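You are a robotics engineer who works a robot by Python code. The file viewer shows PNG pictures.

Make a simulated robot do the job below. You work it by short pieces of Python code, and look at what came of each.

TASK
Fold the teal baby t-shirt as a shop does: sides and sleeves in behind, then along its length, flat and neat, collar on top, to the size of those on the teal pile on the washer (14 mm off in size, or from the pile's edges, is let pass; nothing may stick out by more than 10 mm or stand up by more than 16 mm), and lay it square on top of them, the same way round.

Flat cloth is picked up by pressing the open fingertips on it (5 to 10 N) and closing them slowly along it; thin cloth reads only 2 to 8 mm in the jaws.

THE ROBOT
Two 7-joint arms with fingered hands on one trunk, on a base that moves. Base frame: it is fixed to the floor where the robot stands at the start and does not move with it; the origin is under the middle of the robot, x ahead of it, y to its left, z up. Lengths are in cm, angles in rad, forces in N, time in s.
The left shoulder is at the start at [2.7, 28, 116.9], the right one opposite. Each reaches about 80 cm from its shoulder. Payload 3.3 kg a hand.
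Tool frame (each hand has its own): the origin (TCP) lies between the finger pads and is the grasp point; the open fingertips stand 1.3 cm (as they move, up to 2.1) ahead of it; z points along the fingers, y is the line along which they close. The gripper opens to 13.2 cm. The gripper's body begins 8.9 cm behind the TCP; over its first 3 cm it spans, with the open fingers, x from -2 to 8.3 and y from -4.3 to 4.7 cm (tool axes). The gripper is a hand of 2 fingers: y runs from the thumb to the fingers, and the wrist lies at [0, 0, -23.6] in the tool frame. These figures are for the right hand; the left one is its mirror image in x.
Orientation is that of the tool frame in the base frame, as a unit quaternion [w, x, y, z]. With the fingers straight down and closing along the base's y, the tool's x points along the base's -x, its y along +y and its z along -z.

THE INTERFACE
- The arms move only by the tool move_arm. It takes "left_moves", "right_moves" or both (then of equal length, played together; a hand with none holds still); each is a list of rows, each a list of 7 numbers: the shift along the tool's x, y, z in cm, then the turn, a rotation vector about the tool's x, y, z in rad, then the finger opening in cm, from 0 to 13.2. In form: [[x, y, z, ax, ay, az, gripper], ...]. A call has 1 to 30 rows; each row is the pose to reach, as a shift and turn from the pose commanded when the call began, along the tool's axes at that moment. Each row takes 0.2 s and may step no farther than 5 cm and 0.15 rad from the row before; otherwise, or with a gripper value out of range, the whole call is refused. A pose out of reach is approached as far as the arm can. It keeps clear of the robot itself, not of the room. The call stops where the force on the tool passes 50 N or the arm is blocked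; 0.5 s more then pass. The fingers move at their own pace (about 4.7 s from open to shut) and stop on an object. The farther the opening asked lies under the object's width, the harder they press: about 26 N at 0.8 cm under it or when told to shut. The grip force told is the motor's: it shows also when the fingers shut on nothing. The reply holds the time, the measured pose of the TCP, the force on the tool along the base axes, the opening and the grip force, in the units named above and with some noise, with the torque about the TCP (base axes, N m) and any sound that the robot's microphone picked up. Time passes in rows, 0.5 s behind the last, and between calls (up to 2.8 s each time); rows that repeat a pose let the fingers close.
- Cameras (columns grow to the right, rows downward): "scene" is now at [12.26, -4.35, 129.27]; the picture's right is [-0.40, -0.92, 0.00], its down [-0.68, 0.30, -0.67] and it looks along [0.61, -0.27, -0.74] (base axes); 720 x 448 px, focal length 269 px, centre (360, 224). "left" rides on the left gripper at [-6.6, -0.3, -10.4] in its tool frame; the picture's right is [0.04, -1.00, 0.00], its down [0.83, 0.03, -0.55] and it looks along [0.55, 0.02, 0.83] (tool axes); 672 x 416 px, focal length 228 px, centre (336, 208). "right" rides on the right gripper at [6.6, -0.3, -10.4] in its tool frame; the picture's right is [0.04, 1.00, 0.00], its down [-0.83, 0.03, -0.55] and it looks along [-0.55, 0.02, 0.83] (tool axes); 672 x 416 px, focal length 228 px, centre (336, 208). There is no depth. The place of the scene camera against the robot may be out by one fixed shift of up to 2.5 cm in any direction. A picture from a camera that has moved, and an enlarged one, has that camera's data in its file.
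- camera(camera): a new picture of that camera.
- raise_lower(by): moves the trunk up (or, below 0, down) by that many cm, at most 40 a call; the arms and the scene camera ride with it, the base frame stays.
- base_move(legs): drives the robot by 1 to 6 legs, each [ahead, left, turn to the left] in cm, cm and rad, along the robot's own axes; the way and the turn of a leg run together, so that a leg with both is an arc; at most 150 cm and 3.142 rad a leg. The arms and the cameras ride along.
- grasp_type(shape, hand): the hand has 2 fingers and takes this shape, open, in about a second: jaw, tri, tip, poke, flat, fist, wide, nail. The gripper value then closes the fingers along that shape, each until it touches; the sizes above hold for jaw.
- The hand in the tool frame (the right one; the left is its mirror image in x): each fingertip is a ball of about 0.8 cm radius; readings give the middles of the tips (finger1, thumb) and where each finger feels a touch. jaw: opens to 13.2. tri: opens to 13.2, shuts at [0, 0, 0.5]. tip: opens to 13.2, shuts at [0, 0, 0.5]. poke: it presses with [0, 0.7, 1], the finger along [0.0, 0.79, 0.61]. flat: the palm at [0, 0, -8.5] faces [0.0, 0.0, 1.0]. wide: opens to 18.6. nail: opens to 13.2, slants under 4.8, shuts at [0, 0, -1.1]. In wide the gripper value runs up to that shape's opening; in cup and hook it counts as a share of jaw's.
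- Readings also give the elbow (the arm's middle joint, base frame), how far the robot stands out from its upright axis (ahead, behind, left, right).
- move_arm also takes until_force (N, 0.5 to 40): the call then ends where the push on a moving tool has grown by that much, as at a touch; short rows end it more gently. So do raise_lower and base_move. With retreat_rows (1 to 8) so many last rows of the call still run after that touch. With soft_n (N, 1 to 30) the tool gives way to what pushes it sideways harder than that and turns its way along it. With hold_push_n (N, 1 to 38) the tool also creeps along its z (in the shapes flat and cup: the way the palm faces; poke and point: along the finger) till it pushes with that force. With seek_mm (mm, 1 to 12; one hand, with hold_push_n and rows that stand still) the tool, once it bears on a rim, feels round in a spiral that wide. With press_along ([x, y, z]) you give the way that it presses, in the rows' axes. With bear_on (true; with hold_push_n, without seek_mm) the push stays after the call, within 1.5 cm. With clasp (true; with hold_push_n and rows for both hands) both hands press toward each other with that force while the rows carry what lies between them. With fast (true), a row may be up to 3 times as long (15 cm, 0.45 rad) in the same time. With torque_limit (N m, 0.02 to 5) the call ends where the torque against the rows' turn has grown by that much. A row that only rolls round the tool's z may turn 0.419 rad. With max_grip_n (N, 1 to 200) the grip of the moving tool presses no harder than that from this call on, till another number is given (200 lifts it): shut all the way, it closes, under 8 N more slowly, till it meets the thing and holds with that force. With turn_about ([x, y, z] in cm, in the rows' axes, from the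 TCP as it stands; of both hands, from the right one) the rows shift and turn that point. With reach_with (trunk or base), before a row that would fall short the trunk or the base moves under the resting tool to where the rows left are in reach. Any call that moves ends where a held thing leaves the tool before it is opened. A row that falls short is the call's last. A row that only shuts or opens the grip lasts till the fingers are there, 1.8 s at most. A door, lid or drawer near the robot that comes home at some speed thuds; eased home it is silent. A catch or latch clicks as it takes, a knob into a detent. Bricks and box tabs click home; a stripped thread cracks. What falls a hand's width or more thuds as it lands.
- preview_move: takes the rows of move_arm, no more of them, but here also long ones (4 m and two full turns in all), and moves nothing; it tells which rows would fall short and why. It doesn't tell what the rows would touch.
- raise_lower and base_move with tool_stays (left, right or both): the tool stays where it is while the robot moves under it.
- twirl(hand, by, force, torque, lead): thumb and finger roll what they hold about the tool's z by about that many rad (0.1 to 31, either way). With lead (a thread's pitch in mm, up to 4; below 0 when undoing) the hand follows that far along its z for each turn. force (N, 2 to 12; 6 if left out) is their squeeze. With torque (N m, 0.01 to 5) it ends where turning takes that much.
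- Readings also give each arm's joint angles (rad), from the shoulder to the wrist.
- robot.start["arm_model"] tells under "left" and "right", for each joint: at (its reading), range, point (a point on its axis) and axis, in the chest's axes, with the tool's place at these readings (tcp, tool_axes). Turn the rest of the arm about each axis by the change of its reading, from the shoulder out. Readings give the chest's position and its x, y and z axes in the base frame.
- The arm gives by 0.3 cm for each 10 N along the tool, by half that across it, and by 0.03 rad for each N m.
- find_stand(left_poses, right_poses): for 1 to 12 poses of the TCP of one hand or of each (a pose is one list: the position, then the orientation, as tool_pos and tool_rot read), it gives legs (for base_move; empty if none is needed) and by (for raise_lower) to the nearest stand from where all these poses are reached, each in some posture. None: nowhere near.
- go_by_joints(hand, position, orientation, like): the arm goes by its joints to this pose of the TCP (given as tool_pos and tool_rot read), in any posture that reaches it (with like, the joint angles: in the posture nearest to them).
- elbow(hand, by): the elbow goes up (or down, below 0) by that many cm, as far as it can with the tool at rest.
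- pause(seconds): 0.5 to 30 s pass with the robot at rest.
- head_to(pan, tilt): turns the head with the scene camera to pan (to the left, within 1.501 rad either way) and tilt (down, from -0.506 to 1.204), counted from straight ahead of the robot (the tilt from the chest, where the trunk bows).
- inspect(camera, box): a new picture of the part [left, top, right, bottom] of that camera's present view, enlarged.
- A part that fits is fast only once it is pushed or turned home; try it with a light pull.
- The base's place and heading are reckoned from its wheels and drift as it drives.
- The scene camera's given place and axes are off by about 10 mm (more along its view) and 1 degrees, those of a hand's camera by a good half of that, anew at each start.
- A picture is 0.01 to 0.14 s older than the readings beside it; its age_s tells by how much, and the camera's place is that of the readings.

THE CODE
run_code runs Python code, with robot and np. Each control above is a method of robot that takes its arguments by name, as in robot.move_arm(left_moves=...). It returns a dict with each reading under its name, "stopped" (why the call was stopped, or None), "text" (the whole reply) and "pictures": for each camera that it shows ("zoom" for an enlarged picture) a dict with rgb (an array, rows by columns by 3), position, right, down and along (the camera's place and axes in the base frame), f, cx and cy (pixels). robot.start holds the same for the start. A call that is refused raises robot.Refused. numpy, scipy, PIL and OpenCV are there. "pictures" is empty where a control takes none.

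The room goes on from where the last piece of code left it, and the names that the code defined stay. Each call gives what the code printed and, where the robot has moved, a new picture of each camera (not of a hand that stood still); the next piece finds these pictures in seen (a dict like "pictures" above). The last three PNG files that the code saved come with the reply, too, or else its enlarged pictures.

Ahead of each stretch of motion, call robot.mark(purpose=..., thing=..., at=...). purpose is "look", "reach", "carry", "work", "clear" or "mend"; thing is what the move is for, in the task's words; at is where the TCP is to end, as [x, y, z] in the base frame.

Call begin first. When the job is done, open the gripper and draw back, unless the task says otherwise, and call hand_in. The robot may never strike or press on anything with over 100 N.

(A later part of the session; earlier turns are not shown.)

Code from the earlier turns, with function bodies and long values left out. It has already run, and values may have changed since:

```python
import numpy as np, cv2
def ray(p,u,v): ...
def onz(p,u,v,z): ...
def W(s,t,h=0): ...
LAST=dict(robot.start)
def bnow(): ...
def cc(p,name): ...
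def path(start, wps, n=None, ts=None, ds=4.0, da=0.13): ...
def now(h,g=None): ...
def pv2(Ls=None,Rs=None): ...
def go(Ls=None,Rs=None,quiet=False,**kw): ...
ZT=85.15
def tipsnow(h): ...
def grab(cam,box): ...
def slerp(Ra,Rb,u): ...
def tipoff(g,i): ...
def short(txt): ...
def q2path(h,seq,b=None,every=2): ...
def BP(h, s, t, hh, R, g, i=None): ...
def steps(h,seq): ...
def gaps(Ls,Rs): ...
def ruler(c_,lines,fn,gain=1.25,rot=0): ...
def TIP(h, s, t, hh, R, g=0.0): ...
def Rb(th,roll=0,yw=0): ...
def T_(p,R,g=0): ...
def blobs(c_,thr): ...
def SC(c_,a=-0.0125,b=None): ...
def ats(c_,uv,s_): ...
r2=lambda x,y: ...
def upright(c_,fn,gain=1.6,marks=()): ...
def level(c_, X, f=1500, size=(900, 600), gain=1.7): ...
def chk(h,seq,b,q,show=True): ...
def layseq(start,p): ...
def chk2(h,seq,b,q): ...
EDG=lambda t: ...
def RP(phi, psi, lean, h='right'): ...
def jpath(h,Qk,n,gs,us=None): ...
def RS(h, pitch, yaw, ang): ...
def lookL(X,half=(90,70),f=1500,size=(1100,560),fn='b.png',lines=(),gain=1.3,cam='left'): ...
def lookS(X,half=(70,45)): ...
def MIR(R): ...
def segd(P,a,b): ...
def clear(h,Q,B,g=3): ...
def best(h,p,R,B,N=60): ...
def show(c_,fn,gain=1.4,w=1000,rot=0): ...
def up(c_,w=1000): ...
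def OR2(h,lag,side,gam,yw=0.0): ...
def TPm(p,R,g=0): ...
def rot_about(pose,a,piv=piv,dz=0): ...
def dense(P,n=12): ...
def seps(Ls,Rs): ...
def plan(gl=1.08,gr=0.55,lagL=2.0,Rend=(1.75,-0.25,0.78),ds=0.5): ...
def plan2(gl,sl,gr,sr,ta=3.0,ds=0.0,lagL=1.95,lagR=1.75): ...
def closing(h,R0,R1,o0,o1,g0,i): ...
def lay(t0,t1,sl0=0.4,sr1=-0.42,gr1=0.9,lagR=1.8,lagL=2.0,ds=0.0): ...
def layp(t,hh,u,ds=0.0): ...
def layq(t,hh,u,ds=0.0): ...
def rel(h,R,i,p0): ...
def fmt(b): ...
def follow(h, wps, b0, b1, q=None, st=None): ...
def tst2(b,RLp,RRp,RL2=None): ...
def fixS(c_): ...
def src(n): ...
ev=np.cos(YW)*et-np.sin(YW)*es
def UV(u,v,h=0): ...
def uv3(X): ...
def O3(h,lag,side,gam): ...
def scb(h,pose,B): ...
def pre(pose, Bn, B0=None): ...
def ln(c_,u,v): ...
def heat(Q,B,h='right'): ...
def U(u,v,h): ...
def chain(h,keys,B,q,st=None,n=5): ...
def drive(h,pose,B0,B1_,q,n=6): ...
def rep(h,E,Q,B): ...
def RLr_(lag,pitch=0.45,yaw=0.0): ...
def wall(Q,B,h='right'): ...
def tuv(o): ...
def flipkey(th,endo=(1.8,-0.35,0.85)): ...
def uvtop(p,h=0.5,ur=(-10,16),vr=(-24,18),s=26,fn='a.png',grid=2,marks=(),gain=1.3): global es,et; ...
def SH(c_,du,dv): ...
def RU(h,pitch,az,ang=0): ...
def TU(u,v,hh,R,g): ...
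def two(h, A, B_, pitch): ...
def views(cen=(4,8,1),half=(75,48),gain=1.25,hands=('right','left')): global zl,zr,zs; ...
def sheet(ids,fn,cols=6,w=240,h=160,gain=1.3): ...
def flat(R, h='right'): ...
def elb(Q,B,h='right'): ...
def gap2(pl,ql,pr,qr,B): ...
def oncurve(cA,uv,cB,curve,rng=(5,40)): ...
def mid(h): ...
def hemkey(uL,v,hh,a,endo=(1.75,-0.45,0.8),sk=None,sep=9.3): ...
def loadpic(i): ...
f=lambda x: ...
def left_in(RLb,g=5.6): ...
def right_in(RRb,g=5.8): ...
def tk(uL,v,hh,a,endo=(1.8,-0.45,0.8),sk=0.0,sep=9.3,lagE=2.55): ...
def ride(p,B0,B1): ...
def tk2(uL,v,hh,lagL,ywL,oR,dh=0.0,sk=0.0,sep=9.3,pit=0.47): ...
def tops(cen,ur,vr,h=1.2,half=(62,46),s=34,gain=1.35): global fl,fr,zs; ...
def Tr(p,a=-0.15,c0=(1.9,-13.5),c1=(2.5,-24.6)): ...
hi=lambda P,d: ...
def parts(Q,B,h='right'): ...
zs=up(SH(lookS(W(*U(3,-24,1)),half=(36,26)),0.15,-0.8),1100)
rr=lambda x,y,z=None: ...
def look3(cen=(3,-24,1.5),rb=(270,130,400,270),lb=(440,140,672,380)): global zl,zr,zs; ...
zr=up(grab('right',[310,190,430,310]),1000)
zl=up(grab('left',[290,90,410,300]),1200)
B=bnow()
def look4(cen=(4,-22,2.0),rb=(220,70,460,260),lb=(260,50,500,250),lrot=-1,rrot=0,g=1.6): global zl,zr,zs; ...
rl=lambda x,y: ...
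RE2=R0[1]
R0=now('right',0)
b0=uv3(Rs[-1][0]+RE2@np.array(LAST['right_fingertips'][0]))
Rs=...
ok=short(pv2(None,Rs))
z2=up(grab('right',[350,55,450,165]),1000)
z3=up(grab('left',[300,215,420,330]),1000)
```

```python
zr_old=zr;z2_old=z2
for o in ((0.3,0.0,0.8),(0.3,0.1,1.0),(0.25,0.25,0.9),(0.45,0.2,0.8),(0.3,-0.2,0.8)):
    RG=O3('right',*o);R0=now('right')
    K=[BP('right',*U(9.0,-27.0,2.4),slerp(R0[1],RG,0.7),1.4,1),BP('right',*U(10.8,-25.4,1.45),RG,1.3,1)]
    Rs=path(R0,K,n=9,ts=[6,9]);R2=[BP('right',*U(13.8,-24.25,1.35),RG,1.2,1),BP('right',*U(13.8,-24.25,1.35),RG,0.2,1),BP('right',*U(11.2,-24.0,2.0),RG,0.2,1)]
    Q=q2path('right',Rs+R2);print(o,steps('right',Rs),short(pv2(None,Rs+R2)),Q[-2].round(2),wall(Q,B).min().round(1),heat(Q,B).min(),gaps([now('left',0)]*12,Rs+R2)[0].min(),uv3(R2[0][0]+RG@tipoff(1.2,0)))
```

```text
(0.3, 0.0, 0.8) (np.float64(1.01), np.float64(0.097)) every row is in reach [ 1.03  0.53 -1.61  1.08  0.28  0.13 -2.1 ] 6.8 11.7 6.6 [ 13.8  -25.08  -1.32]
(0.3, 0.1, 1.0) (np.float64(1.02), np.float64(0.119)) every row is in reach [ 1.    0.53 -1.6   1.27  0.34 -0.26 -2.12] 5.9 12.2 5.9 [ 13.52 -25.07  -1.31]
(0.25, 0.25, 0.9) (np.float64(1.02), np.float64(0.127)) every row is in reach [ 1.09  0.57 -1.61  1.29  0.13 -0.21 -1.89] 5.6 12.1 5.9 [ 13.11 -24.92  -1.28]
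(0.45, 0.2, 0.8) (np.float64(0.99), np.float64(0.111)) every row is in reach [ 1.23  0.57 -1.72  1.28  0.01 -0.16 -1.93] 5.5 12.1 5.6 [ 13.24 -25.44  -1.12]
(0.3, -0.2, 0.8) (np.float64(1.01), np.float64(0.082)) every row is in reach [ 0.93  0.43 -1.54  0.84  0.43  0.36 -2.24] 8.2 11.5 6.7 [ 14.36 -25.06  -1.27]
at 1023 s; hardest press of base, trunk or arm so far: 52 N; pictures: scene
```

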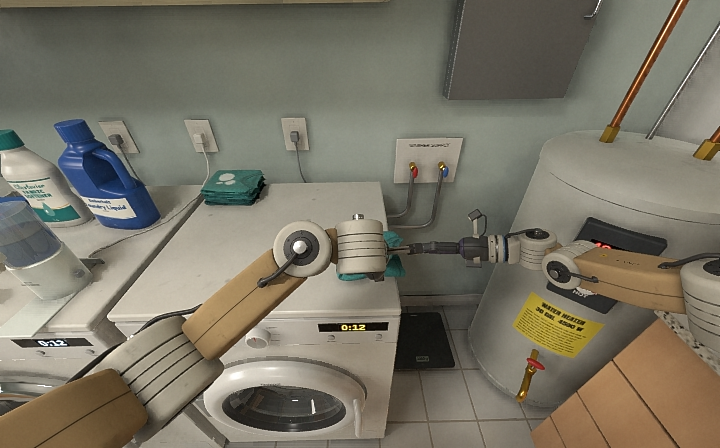

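```python
RG=O3('right',0.25,0.0,0.85);R0=now('right')
K=[BP('right',*U(8.8,-27.0,2.6),slerp(R0[1],RG,0.7),1.4,1),BP('right',*U(10.6,-25.6,1.5),RG,1.3,1)]
Rs=path(R0,K,n=9,ts=[6,9])
assert short(pv2(None,Rs))=='every row is in reach'
robot.mark(purpose='mend',thing='teal baby t-shirt (corner of the far flap)',at=[float(x) for x in Rs[-1][0]])
r=go(None,Rs);print([uv3(t) for t in tipsnow('right')],wall(LAST['right_joint angles'],bnow()));look4(cen=(12,-24,1),rb=(270,70,420,240),lb=(250,50,400,150),g=1.9,rrot=-1)
```

```text
t=1024.8 stopped=None
L st=[  4.7  -18.27] h=5.76 F=[1.7, 0.2, -1.5] w=0.84 g=18.5 q=[0.96, -0.2, -0.85, 1.3, -0.7, -1.35, 1.62] tips=[[-0.05, 0.59, 0.28], [-0.02, -1.0, 0.31]]
R st=[ 12.36 -25.35] h=0.14 F=[-0.3, 0.3, 0.6] w=1.23 g=0.1 q=[0.98, 0.63, -1.66, 1.3, 0.41, -0.0, -2.12] tips=[[-0.01, 1.41, 0.49], [0.01, -1.46, 0.53]]
right joints allow a turn about the tool's z of: [6.283, -1.396]
hardest press of base, trunk or arm so far: 52 N
stops so far: 3
[array([ 10.52, -26.34,  -1.31]), array([ 10.58, -25.61,   1.46])] [8.5]
at 1025 s; hardest press of base, trunk or arm so far: 52 N; pictures: scene, right, s.png, r.png, l.png
```

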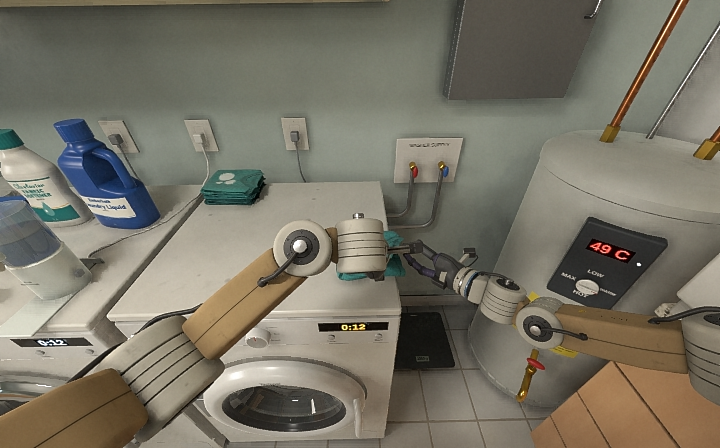

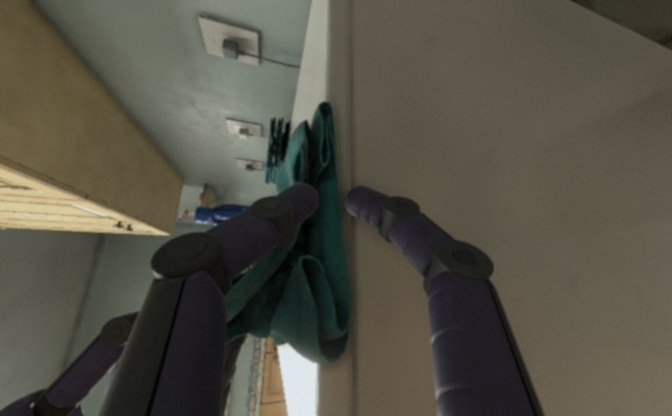

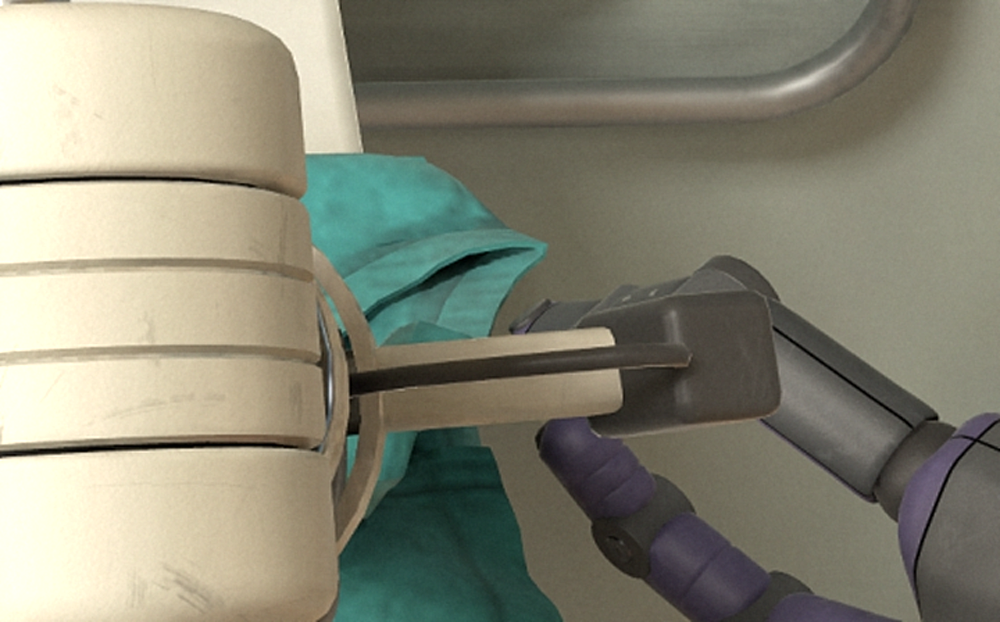

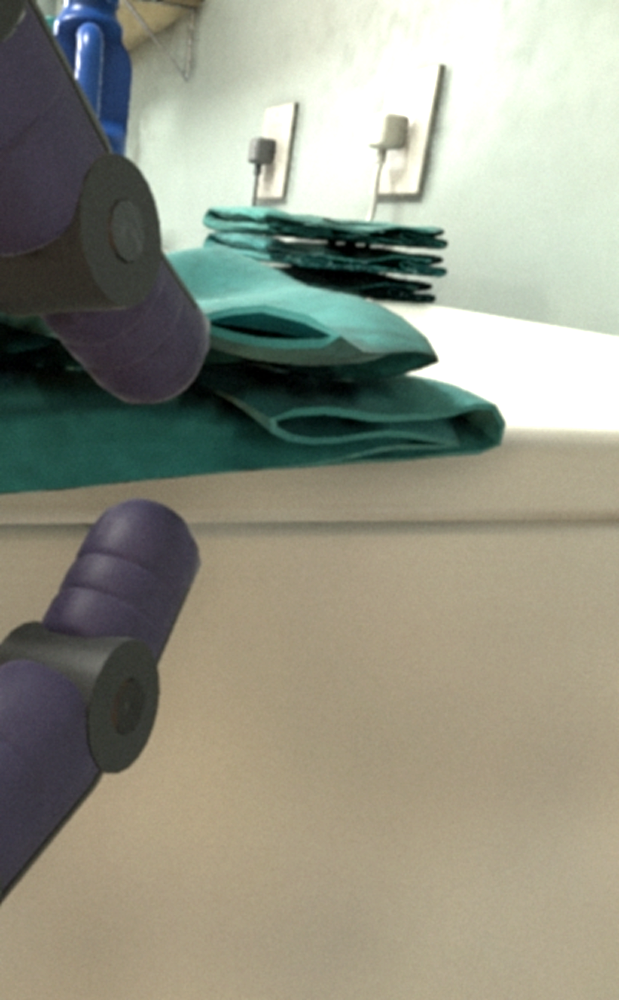

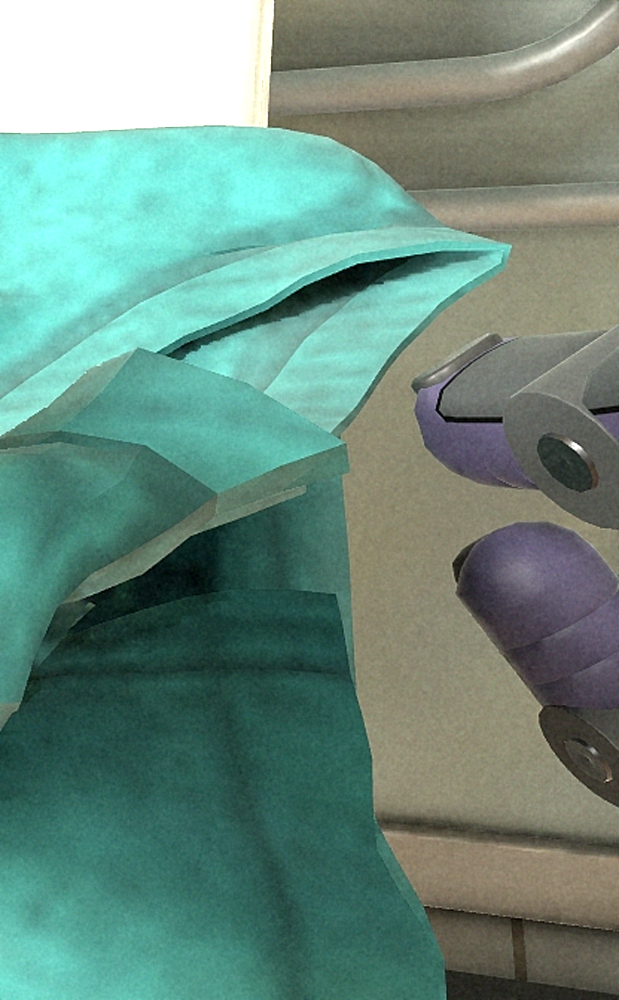

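```python
print(uv3(z2_old['position']),uv3(zr['position']))
print('far flap corner',tuv([(z2_old,454,486),rr(273,426)]),'nose',tuv([(z2_old,716,133),rr(503,436)]),'neck',tuv([(z2_old,452,412),rr(335,340),rl(511,252),(zs,546,246)]),'shoulder',tuv([(z2_old,560,175),rr(437,360)]))
hemO=[(400,618),(455,540),(520,440),(590,320),(660,220),(716,140)]
for p in [(200,474),(300,465),(400,457)]: print('body hem',oncurve(zr,rr(*p)[1:],z2_old,hemO,rng=(8,25)))
```

```text
[  9.58 -37.63  10.19] [  6.99 -36.96   3.02]
far flap corner (array([ 13.09, -24.57,   0.23]), array([0.02, 0.02])) nose (array([ 1.837e+01, -2.373e+01, -1.000e-02]), array([0.05, 0.05])) neck (array([ 13.3 , -25.78,   1.88]), array([0.08, 0.04, 0.11, 0.08])) shoulder (array([ 16.51, -23.81,   1.39]), array([0.02, 0.02]))
body hem (array([ 12.01, -24.22,  -0.71]), np.float64(0.4))
body hem (array([ 13.93, -24.07,  -0.56]), np.float64(0.4))
body hem (array([ 16.29, -23.53,  -0.51]), np.float64(1.0))
at 1025 s; hardest press of base, trunk or arm so far: 52 N; pictures: none, as the robot has not moved
```

```python
RG2=O3('right',0.12,0.0,0.85)
wl=[(10.8,-25.7,-0.95),(11.0,-25.15,-0.85),(11.15,-24.75,-1.1),(11.4,-24.45,-1.35),(12.1,-24.42,-1.42),(12.9,-24.4,-1.45),(13.6,-24.35,-1.45)]
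Rs=[BP('right',*U(*w),slerp(RG,RG2,min(1,(i+1)/2)),1.3,0) for i,w in enumerate(wl)]
ok=short(pv2(None,Rs));print(ok);assert ok=='every row is in reach'
r=go(None,Rs);print([uv3(t) for t in tipsnow('right')]);look4(cen=(12,-24,1),rb=(270,110,410,270),lb=(250,50,400,150),g=1.9,rrot=-1)
```

```text
every row is in reach
t=1026.7 stopped=None
L st=[  4.71 -18.27] h=5.76 F=[1.7, 0.3, -1.6] w=0.84 g=17.9 q=[0.96, -0.2, -0.85, 1.3, -0.7, -1.35, 1.62] tips=[[-0.05, 0.59, 0.28], [-0.02, -1.0, 0.31]]
R st=[ 15.22 -23.19] h=-0.09 F=[-0.4, 0.4, 0.5] w=1.23 g=0.0 q=[0.93, 0.45, -1.57, 0.97, 0.47, 0.2, -2.01] tips=[[-0.01, 1.41, 0.49], [0.01, -1.46, 0.53]]
right joints allow a turn about the tool's z of: [6.283, -1.745]
hardest press of base, trunk or arm so far: 52 N
stops so far: 3
[array([ 13.56, -24.24,  -1.53]), array([ 13.59, -23.88,   1.32])]
at 1027 s; hardest press of base, trunk or arm so far: 52 N; pictures: scene, right, s.png, r.png, l.png
```

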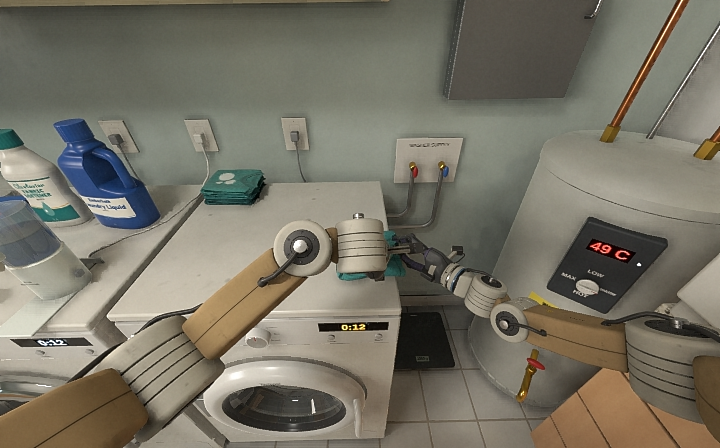

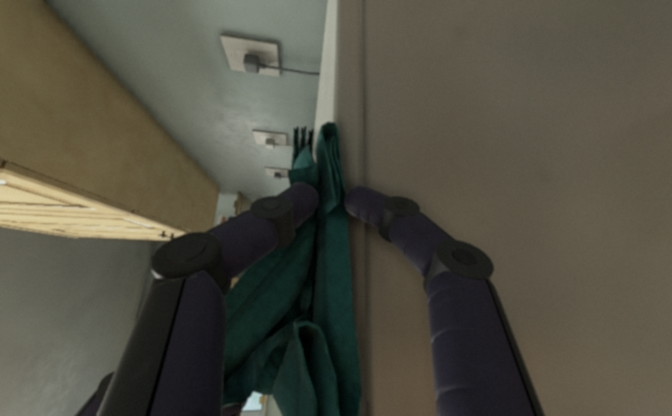

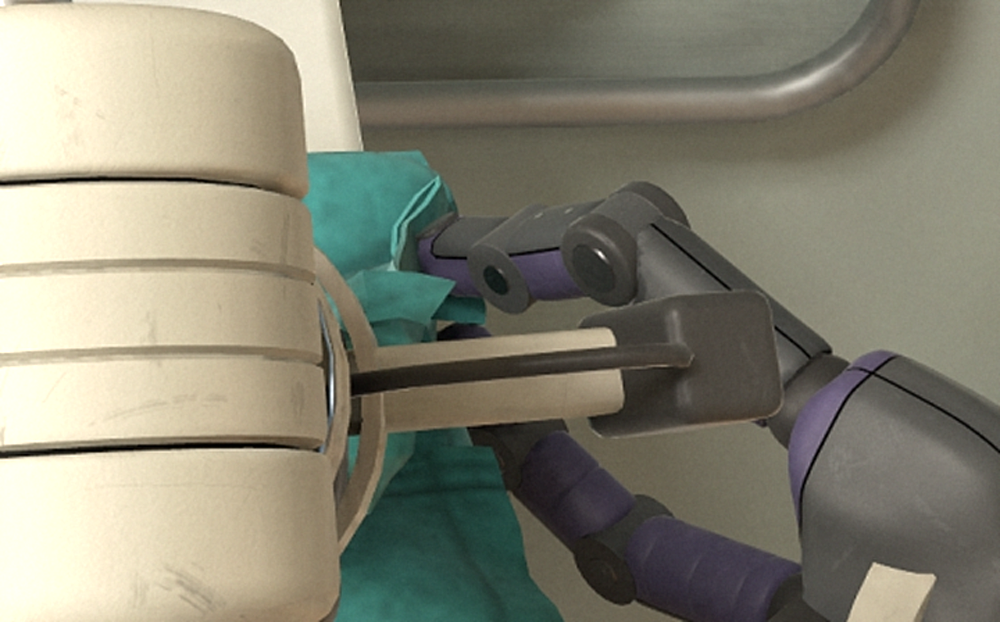

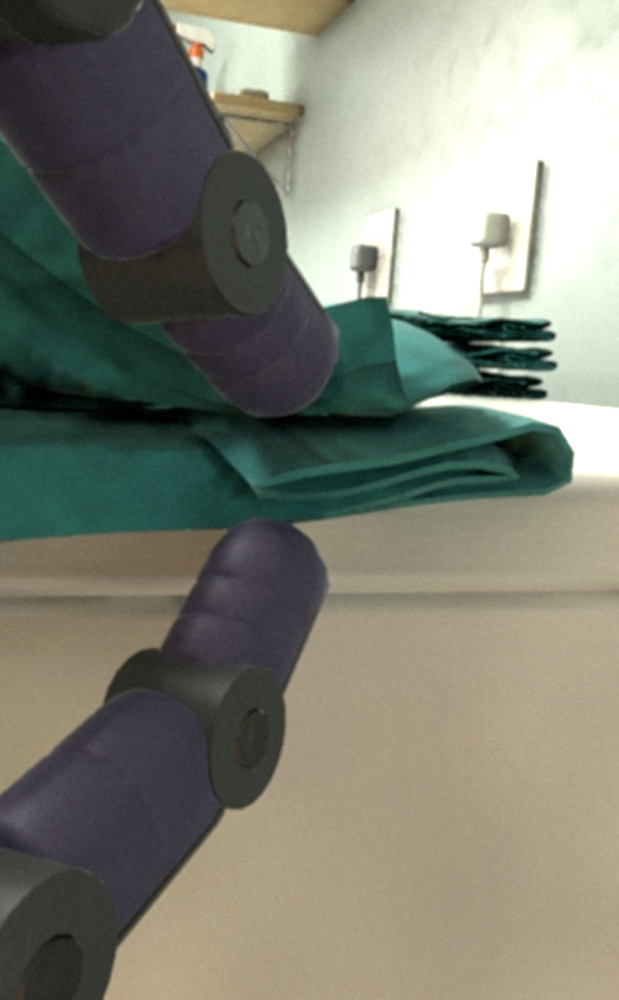

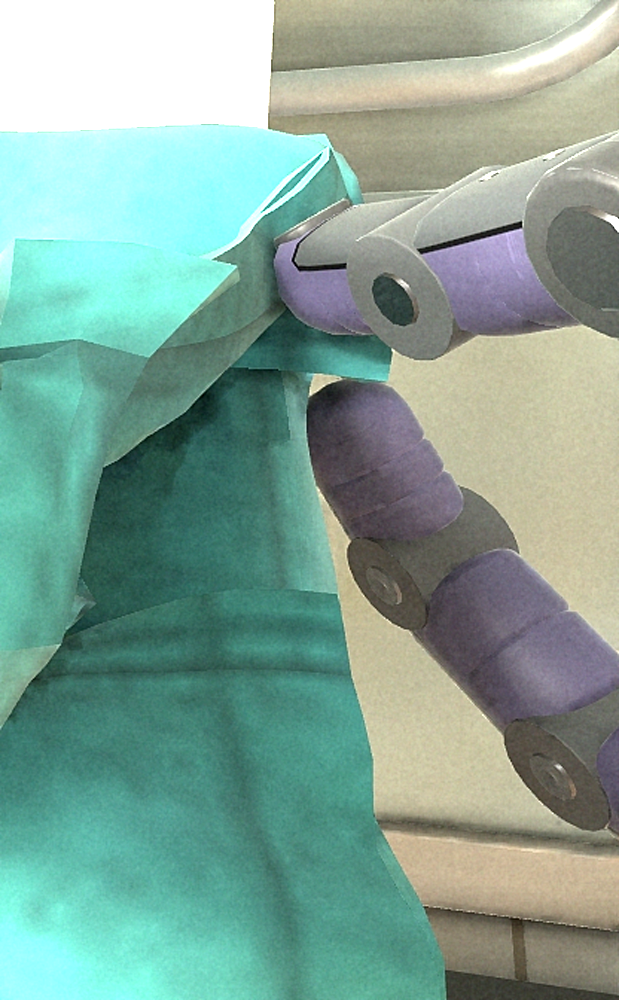

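```python
wp=[(13.65,-24.48,-1.3,1.2,0),(13.7,-24.52,-1.0,0.8,0),(13.7,-24.55,-0.75,0.45,0),(13.7,-24.55,-0.6,0.25,0),(13.7,-24.55,-0.55,0.2,0),(13.7,-24.55,-0.55,0.2,0)]
Rs=[BP('right',*U(u_,v_,h_),RG2,ge,0)[:2]+(gc,) for u_,v_,h_,ge,gc in wp]
robot.mark(purpose='mend',thing='teal baby t-shirt (pinch the corner of the far flap)',at=[float(x) for x in Rs[-1][0]])
r=go(None,Rs,max_grip_n=18);print([uv3(t) for t in tipsnow('right')]);look4(cen=(12,-24,1),rb=(270,110,410,270),lb=(250,50,400,150),g=2.0,rrot=-1)
```

```text
t=1027.9 stopped=None
L st=[  4.7  -18.26] h=5.76 F=[1.8, 0.4, -1.5] w=0.84 g=17.7 q=[0.96, -0.2, -0.85, 1.3, -0.7, -1.35, 1.62] tips=[[-0.05, 0.59, 0.28], [-0.02, -1.0, 0.31]]
R st=[ 15.51 -23.53] h=0.31 F=[-0.3, 0.6, 0.6] w=0.00 g=18.4 q=[0.94, 0.46, -1.57, 0.99, 0.45, 0.19, -2.0] tips=[[-0.02, 0.79, 0.67], [0.01, -0.72, 0.62]]
right joints allow a turn about the tool's z of: [6.283, -1.745]
hardest press of base, trunk or arm so far: 52 N
stops so far: 3
[array([ 13.94, -24.4 ,  -0.53]), array([ 13.93, -24.27,   0.97])]
at 1028 s; hardest press of base, trunk or arm so far: 52 N; pictures: scene, right, s.png, r.png, l.png
```

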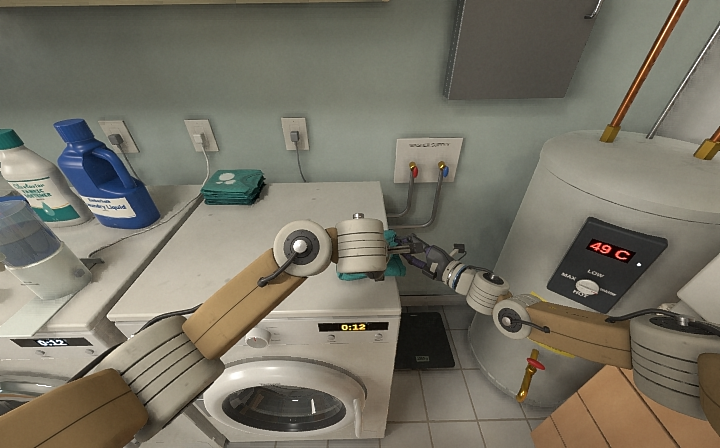

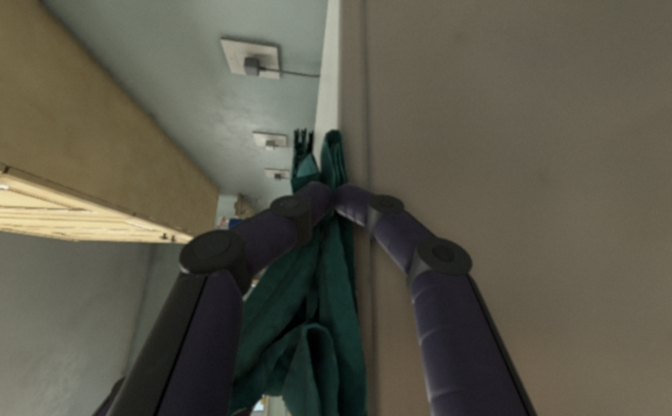

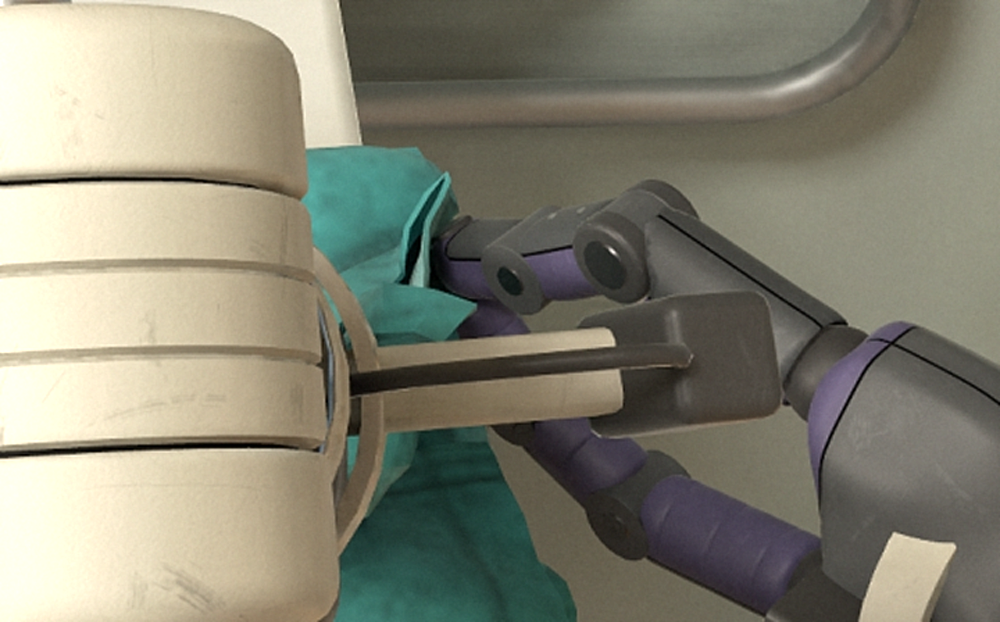

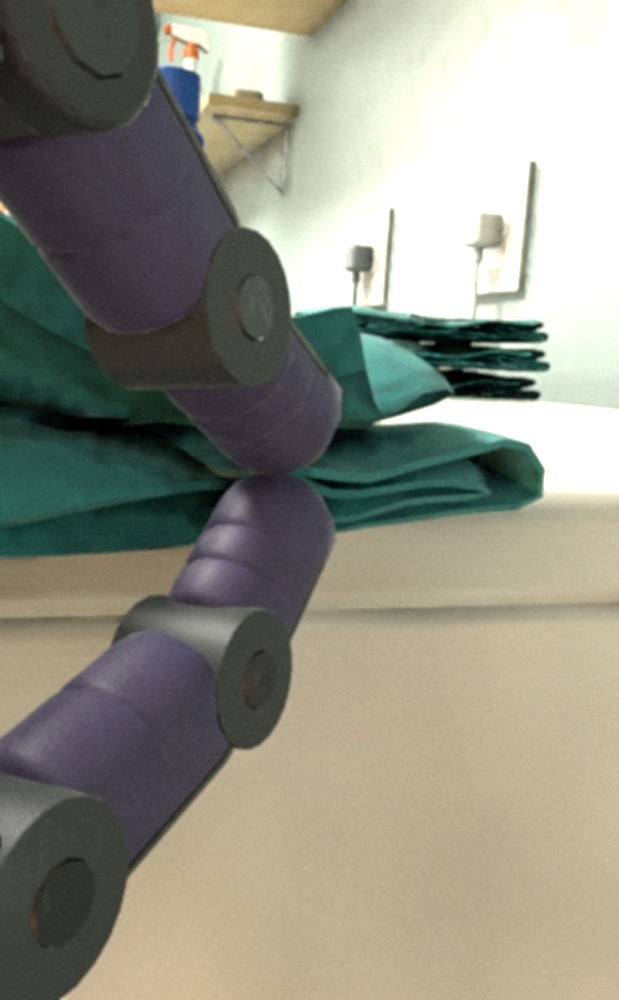

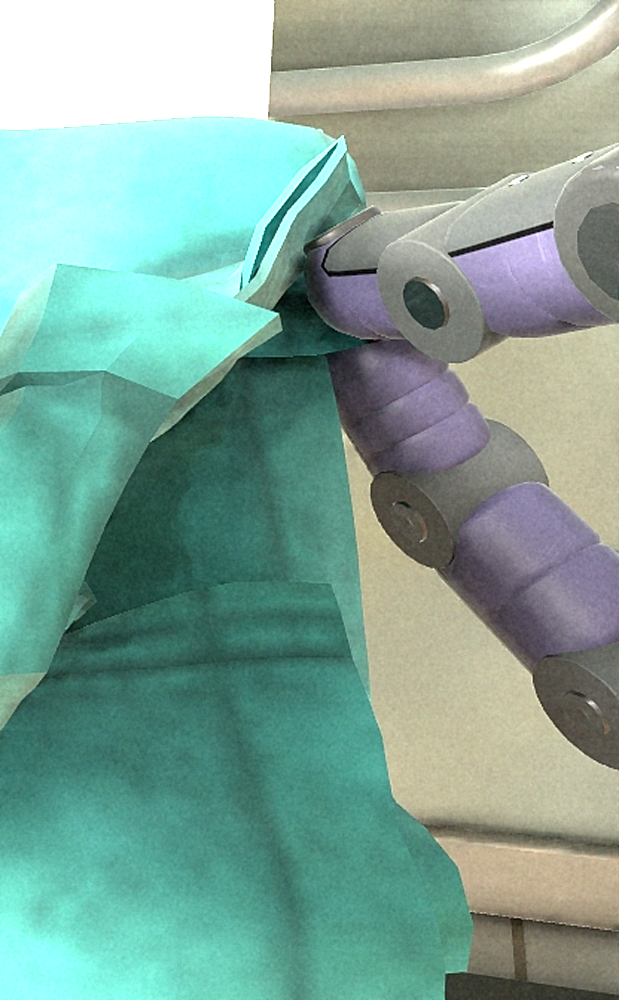

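```python
R0=now('right',0);RG2=R0[1];print(mid('right'))
Rs=path(R0,[TIP('right',*U(13.8,-24.45,1.0),RG2),TIP('right',*U(13.1,-24.35,1.6),RG2),TIP('right',*U(11.3,-24.1,1.6),RG2)],n=8)
robot.mark(purpose='mend',thing='teal baby t-shirt (draw the far flap further in)',at=[float(x) for x in Rs[-1][0]])
r=go(None,Rs);print(mid('right'));look4(cen=(10,-24,1),rb=(270,80,430,380),lb=(250,50,450,200),g=2.0,rrot=-1)
```

```text
[ 13.94 -24.33   0.22]
t=1030.8 stopped=None
L st=[  4.69 -18.29] h=5.76 F=[1.4, 0.4, -1.4] w=0.84 g=17.2 q=[0.96, -0.2, -0.85, 1.3, -0.7, -1.35, 1.62] tips=[[-0.05, 0.59, 0.28], [-0.02, -1.0, 0.31]]
R st=[ 12.83 -23.57] h=1.84 F=[0.4, 0.7, 0.1] w=0.00 g=18.1 q=[0.94, 0.57, -1.6, 1.24, 0.46, 0.06, -2.05] tips=[[0.03, 0.63, 0.46], [0.01, -0.72, 0.62]]
right joints allow a turn about the tool's z of: [6.283, -1.571]
hardest press of base, trunk or arm so far: 52 N
stops so far: 3
[ 11.2  -24.23   1.84]
at 1032 s; hardest press of base, trunk or arm so far: 52 N; pictures: scene, right, s.png, r.png, l.png
```

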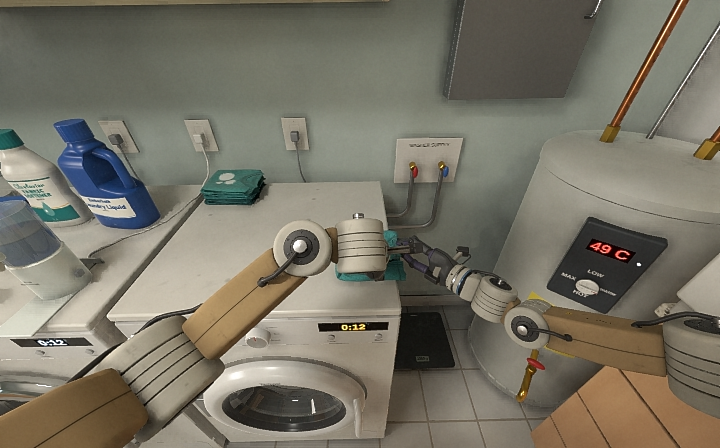

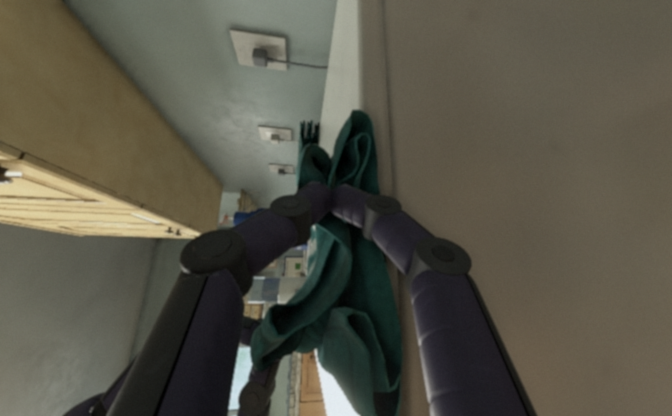

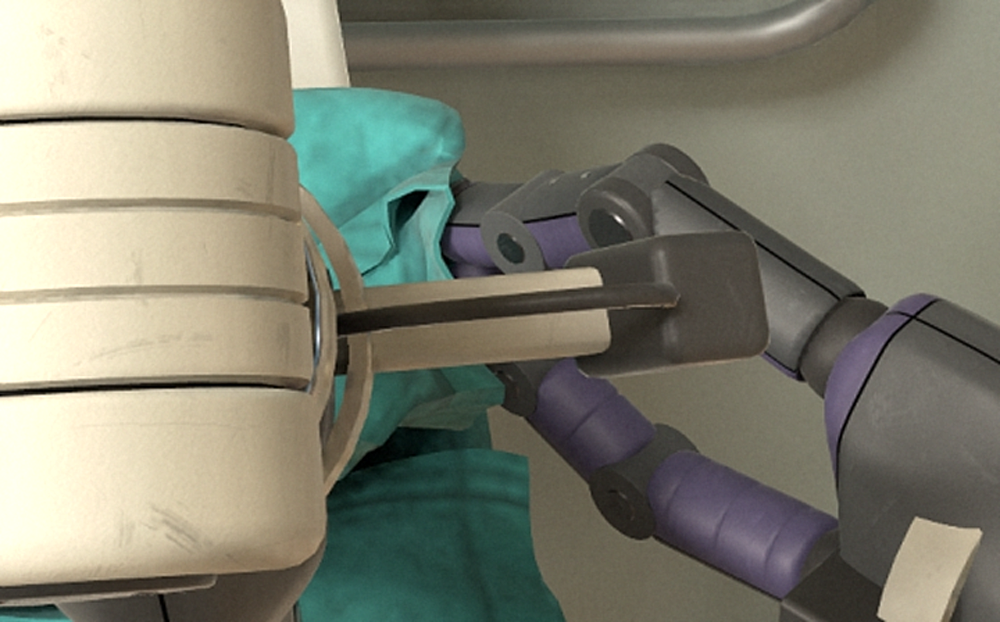

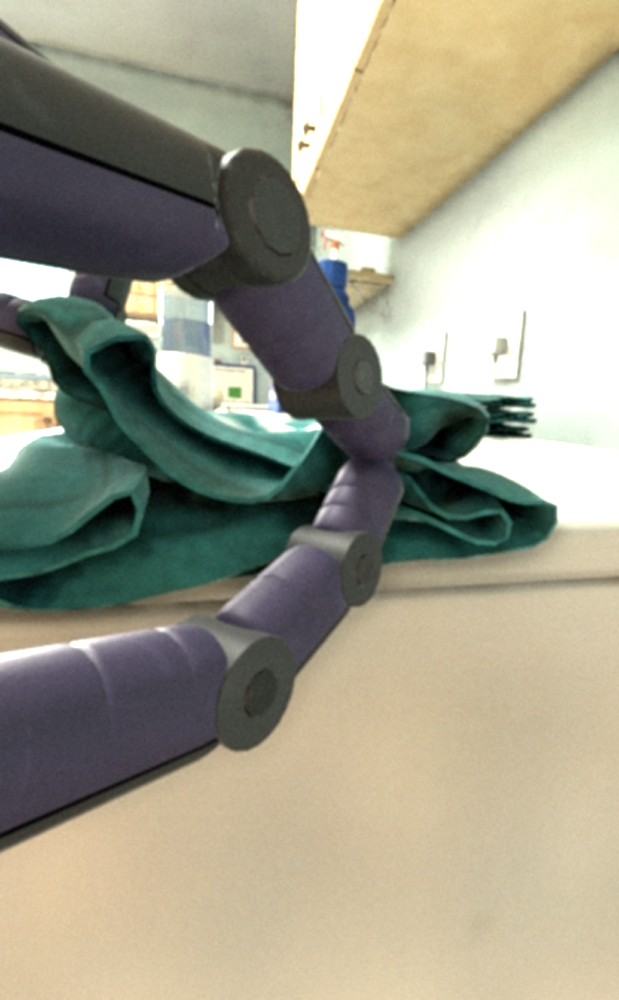

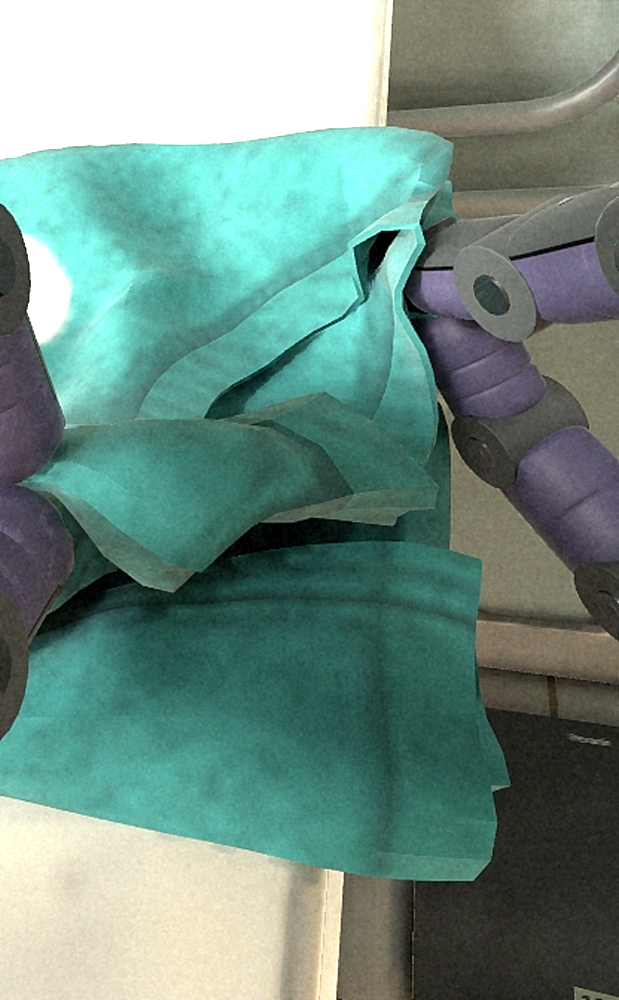

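```python
zrA=zr;zlA=zl;zsA=zs
print('near flap corner',tuv([(zs,528,458),rl(482,560),rr(148,478)]))
print('near nose',[uv3(onz(zl,*rl(*p)[1:],ZT+h_)).round(2).tolist() for p,h_ in [((476,880),-0.3),((340,868),0.4),((200,838),0.4),((20,800),0.4)]])
for v_ in (-23.6,-24.0,-24.4):
    o,d=ray(zr,*rr(556,515)[1:]);l=((W(*U(0,v_,0))-o)@ev)/(d@ev);print(v_,uv3(o+l*d))
fl=cc(robot.camera(camera='left')['pictures']['left'],'left');uvtop(fl,h=0.4,ur=(-4,22),vr=(-28,-2),s=34,fn='l.png',grid=2)
zS=SH(lookS(W(*U(8,-15,1)),half=(62,46)),0.15,-0.68);uvtop(zS,h=0.5,ur=(-4,22),vr=(-28,-2),s=34,fn='s.png',grid=2)
```

```text
near flap corner (array([  5.82, -24.7 ,   1.43]), array([0.12, 0.05, 0.16]))
near nose [[1.56, -24.83, -0.3], [1.04, -23.09, 0.4], [1.01, -21.19, 0.4], [0.94, -18.39, 0.4]]
-23.6 [ 17.18 -23.6    0.41]
-24.0 [ 16.86 -24.     0.5 ]
-24.4 [ 16.54 -24.4    0.6 ]
at 1033 s; hardest press of base, trunk or arm so far: 52 N; pictures: l.png, s.png
```

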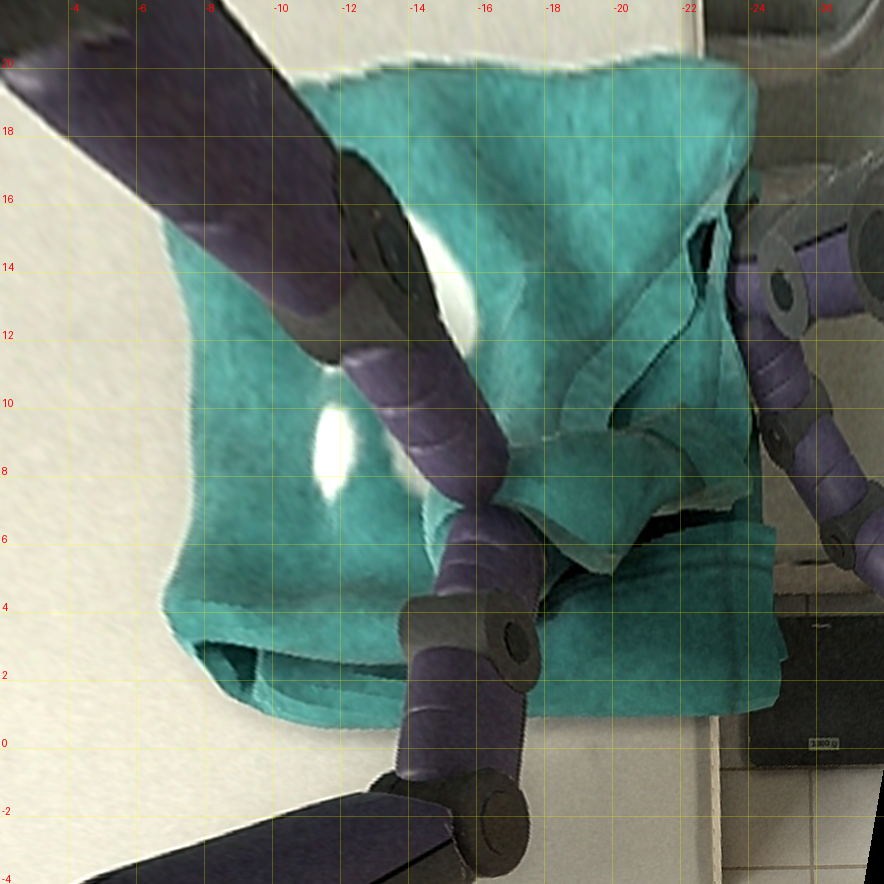

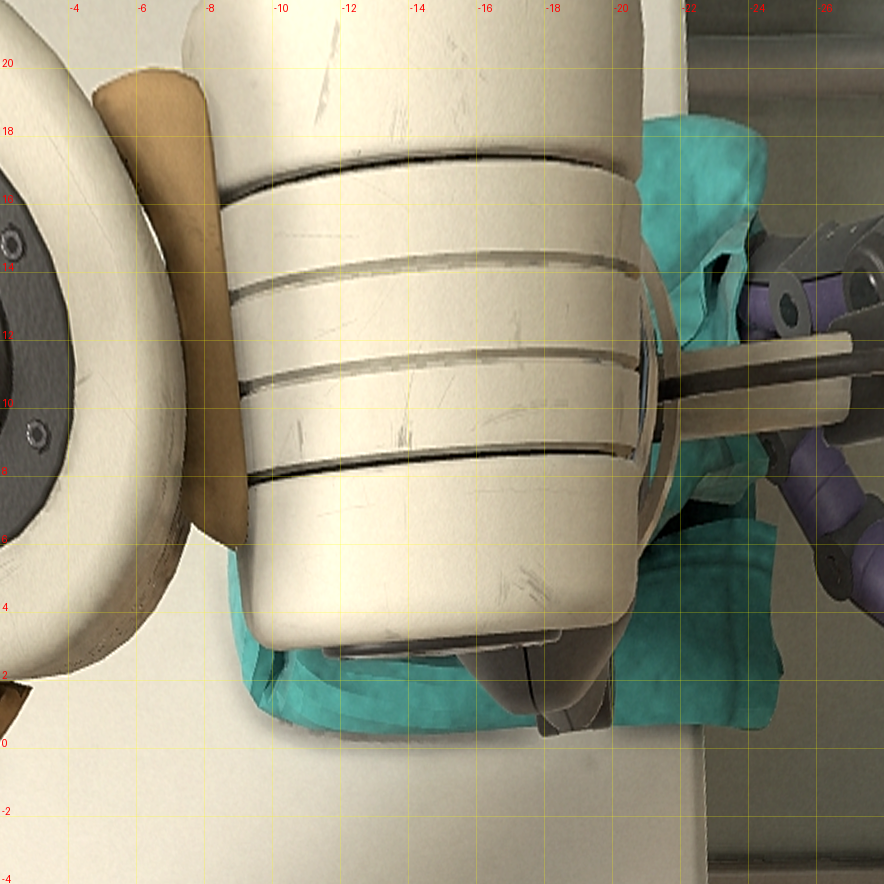

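```python
R0=now('right',0)
Rs=path(R0,[TIP('right',*U(10.8,-24.0,1.0),RG2)],n=3)
b0=uv3(Rs[-1][0]+RG2@np.array(LAST['right_fingertips'][0]));print(b0)
Rs+=[BP('right',*U(b0[0]+du,b0[1]+dv_,b0[2]+dh),RG2,ge,0)[:2]+(gc,) for du,dv_,dh,ge,gc in [(0,-0.25,-0.35,0.6,1.4),(0,-0.7,-0.7,1.2,1.4),(0.2,-1.5,-0.9,1.4,1.4),(0.3,-2.5,-0.9,1.4,1.4),(0.0,-3.6,-0.7,1.5,1.5),(-1.5,-4.2,-0.3,1.7,1.7)]]
ok=short(pv2(None,Rs));print(ok,wall(q2path('right',Rs),B).min());assert ok=='every row is in reach'
robot.mark(purpose='clear',thing='teal baby t-shirt (far flap)',at=[float(x) for x in Rs[-1][0]])
r=go(None,Rs);print([uv3(t) for t in tipsnow('right')],wall(LAST['right_joint angles'],bnow()));look4(cen=(8,-24,1),rb=(250,70,420,370),lb=(250,50,450,200),g=2.0,rrot=-1)
```

```text
[ 10.74 -24.14   0.34]
every row is in reach 6.699999999999996
t=1035.7 stopped=None
L st=[  4.69 -18.27] h=5.76 F=[1.4, 0.2, -1.3] w=0.84 g=18.4 q=[0.96, -0.2, -0.85, 1.3, -0.7, -1.35, 1.62] tips=[[-0.05, 0.59, 0.28], [-0.02, -1.0, 0.31]]
R st=[ 11.23 -27.64] h=1.63 F=[0.0, 0.4, 0.8] w=1.69 g=0.1 q=[0.91, 0.7, -1.6, 1.34, 0.49, 0.09, -2.06] tips=[[-0.01, 1.71, 0.56], [0.01, -1.66, 0.48]]
right joints allow a turn about the tool's z of: [6.283, -1.396]
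hardest press of base, trunk or arm so far: 52 N
stops so far: 3
[array([  9.25, -28.32,  -0.11]), array([  9.22, -27.99,   3.24])] [6.7]
at 1036 s; hardest press of base, trunk or arm so far: 52 N; pictures: scene, right, s.png, r.png, l.png
```

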